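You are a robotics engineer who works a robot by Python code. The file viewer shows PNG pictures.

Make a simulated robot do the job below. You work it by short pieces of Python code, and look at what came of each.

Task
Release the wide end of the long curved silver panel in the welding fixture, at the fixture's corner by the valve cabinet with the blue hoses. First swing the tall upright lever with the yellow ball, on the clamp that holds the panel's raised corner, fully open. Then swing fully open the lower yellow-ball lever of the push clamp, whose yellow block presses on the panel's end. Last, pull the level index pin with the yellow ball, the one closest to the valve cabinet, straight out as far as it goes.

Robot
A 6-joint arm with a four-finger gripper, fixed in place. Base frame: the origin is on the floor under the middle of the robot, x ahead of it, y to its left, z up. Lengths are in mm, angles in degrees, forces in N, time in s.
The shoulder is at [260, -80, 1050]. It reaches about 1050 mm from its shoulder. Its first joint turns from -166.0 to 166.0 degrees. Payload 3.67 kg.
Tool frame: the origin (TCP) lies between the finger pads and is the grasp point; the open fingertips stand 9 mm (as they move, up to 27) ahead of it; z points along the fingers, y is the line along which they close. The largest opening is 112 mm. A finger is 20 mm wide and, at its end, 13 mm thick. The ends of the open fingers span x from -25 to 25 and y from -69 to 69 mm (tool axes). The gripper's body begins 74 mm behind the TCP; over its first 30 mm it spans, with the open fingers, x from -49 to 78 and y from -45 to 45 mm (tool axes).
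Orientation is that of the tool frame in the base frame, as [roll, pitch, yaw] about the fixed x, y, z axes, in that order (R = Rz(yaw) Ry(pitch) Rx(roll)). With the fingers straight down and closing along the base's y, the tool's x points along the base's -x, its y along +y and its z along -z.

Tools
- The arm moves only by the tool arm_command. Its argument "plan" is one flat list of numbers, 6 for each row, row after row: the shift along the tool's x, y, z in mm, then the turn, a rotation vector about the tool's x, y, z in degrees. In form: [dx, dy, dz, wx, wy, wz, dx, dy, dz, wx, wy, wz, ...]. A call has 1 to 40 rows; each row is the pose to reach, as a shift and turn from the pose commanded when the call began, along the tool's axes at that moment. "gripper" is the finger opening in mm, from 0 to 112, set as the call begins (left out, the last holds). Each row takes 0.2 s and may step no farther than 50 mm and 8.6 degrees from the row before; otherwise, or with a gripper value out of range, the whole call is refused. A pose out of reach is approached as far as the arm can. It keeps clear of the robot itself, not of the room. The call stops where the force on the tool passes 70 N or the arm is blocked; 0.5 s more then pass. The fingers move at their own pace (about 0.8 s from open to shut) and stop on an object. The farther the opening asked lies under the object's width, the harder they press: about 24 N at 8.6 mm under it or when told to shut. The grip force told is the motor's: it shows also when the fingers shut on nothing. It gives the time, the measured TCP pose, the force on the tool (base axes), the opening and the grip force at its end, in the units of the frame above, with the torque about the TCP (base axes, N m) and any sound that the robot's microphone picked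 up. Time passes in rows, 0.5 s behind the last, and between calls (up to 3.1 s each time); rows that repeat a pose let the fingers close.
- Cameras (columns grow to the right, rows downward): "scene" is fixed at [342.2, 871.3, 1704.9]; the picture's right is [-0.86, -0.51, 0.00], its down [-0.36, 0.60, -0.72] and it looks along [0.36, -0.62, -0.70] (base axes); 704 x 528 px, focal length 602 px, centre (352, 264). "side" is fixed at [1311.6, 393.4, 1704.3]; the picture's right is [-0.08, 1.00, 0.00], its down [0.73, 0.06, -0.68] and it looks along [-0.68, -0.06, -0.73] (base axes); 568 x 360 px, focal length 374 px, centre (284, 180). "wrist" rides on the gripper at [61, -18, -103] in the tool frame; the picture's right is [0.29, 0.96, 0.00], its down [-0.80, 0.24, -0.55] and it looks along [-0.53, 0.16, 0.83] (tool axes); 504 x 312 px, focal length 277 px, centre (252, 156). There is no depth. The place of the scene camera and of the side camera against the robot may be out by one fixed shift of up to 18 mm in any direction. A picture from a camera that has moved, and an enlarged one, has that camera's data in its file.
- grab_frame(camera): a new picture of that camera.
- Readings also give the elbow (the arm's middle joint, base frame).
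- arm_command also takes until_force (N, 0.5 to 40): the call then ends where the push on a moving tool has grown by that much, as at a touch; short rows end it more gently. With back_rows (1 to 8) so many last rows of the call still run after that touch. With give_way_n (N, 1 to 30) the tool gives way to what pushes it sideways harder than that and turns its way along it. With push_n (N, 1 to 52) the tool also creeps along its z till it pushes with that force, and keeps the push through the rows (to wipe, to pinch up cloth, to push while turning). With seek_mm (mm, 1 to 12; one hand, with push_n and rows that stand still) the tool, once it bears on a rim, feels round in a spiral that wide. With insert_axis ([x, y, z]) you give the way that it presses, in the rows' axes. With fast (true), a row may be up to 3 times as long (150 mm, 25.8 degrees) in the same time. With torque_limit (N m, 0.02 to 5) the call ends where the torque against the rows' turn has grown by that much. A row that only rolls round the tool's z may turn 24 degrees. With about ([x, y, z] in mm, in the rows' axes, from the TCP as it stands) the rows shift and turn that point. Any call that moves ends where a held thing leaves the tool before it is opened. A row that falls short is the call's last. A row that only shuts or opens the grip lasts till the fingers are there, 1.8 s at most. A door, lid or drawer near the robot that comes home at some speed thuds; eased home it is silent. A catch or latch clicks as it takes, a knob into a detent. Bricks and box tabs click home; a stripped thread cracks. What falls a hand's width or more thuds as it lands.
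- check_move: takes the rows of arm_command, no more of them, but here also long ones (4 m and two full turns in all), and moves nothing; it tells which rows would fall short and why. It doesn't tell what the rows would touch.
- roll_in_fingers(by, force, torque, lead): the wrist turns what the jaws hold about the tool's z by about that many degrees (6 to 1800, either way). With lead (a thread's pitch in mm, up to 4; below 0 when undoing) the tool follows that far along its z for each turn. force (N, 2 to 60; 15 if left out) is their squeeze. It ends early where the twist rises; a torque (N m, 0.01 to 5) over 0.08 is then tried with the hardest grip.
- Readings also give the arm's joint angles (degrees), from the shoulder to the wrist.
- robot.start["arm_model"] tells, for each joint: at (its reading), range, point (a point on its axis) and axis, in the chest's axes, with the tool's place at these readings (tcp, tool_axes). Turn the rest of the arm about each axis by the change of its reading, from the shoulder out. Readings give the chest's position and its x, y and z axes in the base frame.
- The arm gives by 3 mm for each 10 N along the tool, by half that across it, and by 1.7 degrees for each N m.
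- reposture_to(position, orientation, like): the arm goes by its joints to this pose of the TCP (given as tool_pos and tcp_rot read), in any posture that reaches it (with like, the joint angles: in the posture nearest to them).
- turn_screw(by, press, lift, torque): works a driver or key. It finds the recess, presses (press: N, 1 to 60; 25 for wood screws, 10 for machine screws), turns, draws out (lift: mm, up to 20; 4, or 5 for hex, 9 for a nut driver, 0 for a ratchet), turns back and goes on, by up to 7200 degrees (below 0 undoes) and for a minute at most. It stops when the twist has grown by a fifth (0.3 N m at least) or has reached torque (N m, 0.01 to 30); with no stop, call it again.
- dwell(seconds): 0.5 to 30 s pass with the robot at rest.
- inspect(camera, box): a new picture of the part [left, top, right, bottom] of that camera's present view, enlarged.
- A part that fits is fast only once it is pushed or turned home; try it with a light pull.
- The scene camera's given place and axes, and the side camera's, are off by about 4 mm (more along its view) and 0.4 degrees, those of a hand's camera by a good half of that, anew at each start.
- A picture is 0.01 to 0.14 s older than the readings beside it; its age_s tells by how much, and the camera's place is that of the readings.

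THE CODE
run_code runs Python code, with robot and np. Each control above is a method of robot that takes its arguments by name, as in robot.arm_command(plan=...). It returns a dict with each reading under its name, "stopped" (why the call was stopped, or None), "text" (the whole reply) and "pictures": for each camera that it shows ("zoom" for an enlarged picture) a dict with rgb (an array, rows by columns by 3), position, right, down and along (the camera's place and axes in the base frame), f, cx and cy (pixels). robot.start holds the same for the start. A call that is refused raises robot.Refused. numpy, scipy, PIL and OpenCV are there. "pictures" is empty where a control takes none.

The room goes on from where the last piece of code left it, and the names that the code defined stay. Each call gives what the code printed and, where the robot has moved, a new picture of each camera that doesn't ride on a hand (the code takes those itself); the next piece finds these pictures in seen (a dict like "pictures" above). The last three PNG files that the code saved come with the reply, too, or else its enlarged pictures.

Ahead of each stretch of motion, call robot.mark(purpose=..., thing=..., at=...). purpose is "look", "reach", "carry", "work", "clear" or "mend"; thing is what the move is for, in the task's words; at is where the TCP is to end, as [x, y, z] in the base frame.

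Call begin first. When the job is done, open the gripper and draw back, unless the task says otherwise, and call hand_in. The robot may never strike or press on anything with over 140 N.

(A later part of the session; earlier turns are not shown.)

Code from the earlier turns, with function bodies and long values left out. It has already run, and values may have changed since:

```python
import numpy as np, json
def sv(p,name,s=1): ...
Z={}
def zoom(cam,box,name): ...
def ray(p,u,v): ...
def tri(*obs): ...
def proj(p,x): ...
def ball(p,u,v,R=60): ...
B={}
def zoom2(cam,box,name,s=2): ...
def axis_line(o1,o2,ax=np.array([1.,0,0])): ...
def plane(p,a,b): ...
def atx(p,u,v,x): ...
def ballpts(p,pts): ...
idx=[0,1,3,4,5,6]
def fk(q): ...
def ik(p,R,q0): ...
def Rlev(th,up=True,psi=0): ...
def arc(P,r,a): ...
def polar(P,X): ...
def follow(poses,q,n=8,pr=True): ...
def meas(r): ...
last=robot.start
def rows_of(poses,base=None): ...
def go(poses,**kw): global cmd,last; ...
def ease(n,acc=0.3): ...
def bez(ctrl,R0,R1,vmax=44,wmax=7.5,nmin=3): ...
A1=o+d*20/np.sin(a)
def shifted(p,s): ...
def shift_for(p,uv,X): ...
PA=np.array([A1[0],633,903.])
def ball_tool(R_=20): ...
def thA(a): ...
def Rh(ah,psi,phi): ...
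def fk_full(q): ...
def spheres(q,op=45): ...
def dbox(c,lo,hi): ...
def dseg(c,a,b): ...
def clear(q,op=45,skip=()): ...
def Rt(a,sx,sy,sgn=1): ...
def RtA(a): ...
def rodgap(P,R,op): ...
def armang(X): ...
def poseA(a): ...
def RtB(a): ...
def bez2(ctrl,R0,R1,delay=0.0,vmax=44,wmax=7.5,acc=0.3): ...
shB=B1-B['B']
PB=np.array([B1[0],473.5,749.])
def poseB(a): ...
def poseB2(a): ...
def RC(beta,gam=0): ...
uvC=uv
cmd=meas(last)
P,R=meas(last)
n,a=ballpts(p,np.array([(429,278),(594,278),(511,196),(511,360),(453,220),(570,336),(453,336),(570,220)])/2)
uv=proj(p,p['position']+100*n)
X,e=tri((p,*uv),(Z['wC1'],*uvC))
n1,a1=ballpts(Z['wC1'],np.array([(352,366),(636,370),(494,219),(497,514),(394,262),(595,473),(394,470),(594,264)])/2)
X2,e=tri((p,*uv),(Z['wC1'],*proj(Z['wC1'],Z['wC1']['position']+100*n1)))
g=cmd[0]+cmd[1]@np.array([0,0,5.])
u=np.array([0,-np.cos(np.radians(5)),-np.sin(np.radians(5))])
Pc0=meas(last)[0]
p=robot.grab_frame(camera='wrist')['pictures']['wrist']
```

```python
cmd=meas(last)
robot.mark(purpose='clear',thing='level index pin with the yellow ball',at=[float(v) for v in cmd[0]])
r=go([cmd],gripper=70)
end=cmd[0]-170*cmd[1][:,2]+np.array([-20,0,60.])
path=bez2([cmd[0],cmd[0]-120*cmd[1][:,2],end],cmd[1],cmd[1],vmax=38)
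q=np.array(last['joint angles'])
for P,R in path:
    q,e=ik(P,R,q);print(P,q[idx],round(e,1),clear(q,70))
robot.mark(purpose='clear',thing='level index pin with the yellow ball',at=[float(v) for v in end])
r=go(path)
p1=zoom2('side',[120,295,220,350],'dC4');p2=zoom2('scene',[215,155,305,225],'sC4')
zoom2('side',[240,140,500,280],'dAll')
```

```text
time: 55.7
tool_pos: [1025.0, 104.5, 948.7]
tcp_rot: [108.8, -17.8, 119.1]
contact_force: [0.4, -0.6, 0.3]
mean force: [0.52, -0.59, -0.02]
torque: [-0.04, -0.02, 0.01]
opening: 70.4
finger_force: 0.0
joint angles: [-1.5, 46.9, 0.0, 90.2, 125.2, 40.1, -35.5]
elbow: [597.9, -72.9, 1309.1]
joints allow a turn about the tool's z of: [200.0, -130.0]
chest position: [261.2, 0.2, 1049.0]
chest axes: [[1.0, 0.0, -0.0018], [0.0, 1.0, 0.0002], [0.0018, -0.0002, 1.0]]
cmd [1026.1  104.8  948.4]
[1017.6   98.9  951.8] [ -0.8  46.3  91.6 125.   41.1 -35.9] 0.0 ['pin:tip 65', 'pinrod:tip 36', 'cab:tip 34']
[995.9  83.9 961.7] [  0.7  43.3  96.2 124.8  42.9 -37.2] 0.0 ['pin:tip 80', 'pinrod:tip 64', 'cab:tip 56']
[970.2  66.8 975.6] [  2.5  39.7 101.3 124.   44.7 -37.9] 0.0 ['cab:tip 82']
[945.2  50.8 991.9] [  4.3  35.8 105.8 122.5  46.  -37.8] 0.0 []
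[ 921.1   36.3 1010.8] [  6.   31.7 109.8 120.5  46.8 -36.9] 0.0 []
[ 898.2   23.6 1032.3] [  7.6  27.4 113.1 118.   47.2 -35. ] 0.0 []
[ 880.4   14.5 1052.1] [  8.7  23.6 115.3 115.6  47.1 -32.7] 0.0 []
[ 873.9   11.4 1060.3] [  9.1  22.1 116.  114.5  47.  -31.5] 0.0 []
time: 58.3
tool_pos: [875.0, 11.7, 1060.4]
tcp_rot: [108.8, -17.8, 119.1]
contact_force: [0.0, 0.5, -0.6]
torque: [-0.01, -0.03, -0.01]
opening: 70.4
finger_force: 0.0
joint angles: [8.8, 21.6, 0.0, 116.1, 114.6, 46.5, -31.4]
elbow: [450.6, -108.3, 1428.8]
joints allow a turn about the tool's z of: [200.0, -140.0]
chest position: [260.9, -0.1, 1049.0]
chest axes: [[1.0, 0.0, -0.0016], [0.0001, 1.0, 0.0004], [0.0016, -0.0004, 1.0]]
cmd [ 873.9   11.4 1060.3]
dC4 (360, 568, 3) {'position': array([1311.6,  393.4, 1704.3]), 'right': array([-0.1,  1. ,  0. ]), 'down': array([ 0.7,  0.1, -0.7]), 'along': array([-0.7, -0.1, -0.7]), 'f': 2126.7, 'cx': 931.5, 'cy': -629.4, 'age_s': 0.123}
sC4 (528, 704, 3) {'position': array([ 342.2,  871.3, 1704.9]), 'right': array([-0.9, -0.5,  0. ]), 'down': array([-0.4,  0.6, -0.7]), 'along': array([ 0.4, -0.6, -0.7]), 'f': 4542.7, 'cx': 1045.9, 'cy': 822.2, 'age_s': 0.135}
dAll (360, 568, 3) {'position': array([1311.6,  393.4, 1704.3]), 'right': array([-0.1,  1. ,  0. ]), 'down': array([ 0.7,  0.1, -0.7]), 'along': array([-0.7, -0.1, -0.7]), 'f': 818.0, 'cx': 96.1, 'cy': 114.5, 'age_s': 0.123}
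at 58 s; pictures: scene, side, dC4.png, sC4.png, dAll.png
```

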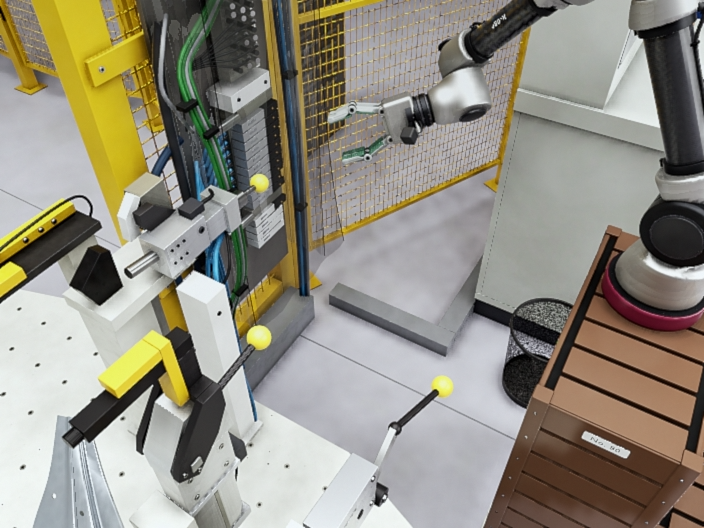

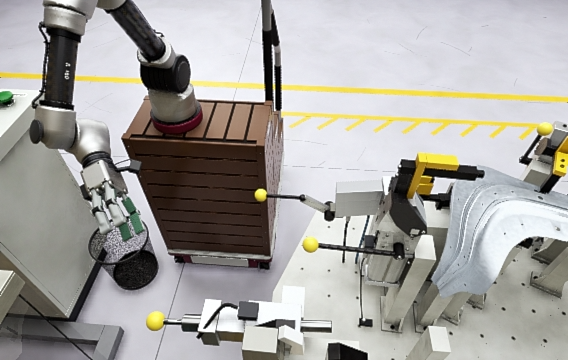

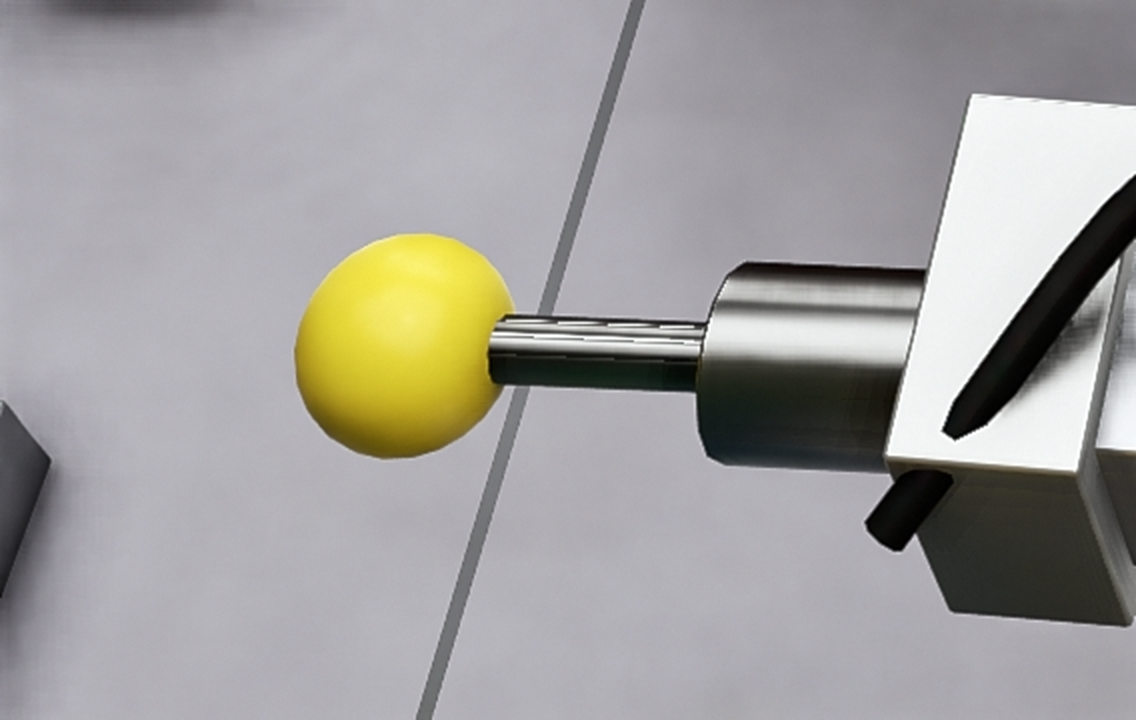

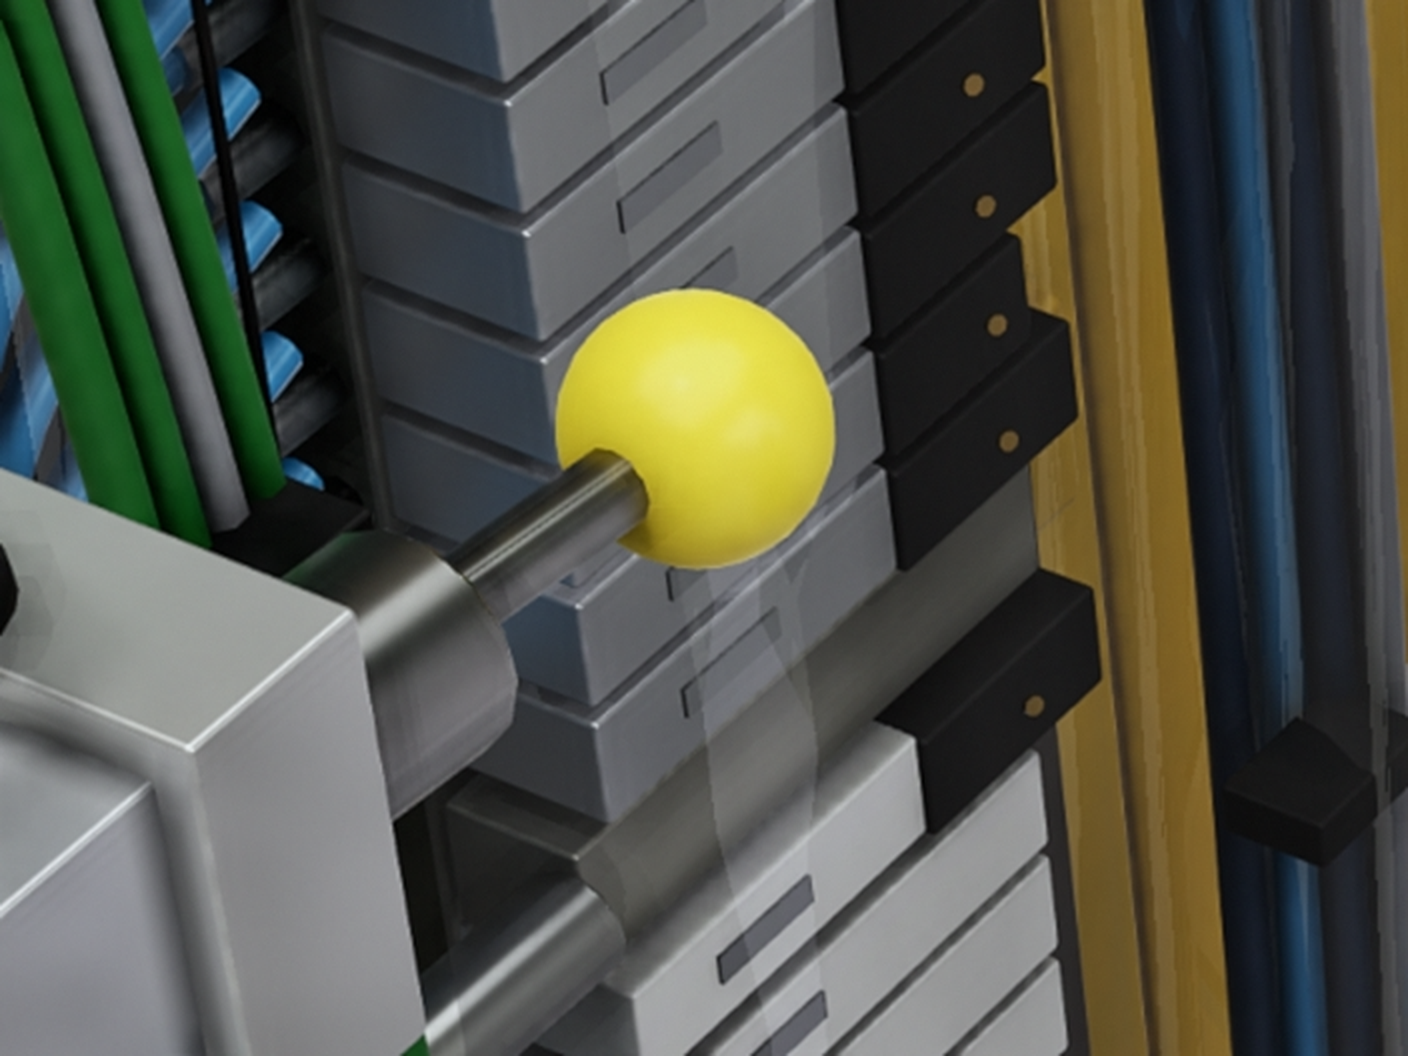

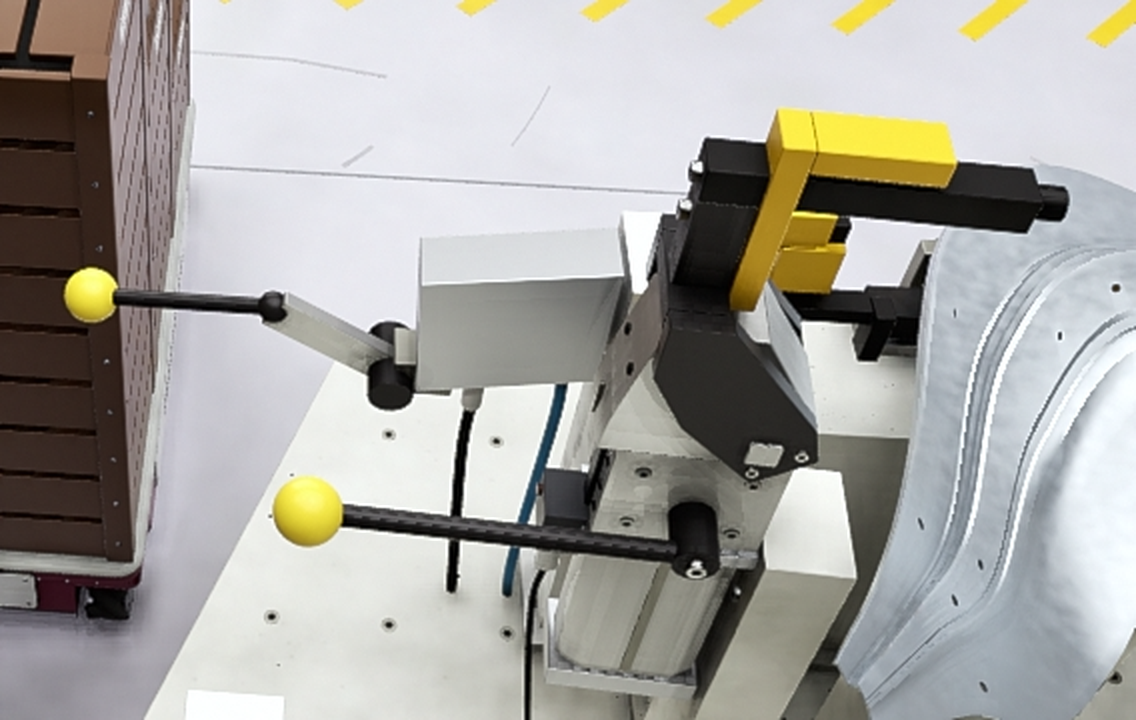

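```python
uv1,_=ball(Z['dC4'],203,173,70);uv2,_=ball(Z['sC4'],347,214,80)
Cf=tri((Z['dC4'],*uv1),(Z['sC4'],*uv2))[0];print('pin',Cf-B['C'],np.linalg.norm(Cf-B['C']))
for nm,b1,b2,P_,s_ in [('A',[290,225,330,262],[235,318,285,356],PA,A1-B['A']),('B',[241,177,281,214],[417,367,467,405],PB,shB)]:
    p1=robot.inspect(camera='side',box=b1)['pictures']['zoom'];p2=robot.inspect(camera='scene',box=b2)['pictures']['zoom']
    uv1,_=ball(p1,284,180,120);uv2,_=ball(p2,345,270,200)
    X=tri((p1,*uv1),(p2,*uv2))[0];print(nm,X,polar(P_,X+s_),polar(P_,B[nm]+s_))
```

```text
pin [  0.  -29.9  -0.3] 29.886975347518227
A [792.7 414.7 925.9] (np.float64(219.93663277787658), np.float64(84.92017023385931)) (np.float64(219.02925451194108), np.float64(10.181179564550105))
B [520.9 252.5 783.8] (np.float64(226.00317007758133), np.float64(82.877238344187)) (np.float64(225.56388363213833), np.float64(28.03418209773659))
at 58 s; pictures: 098_zoom.png, 099_zoom.png, 100_zoom.png
```

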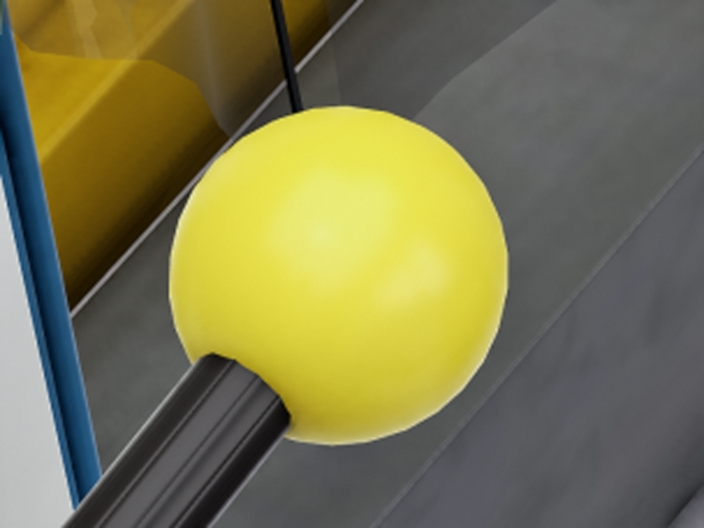

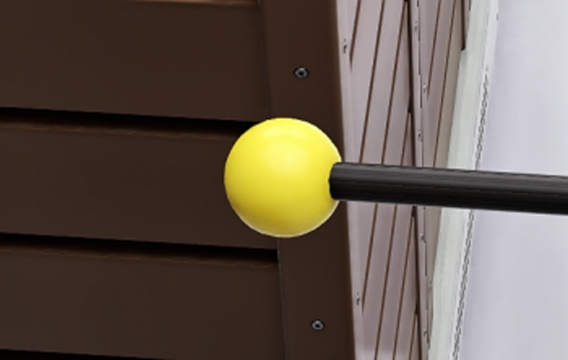

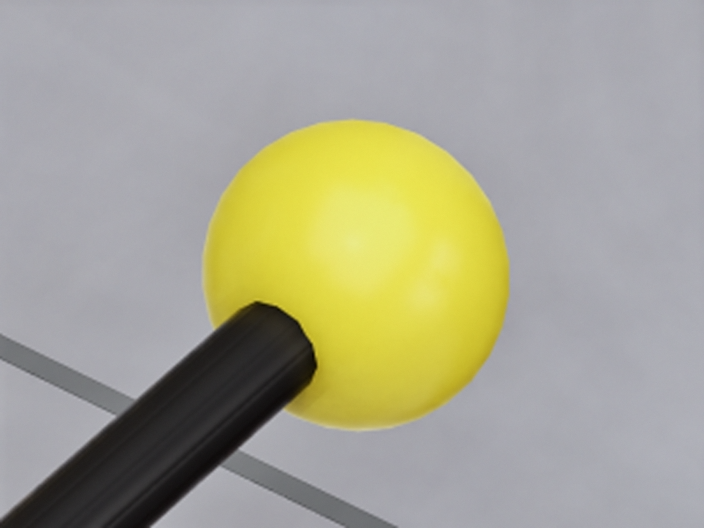

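Request:
hand_in()

```text
Handed in.
```

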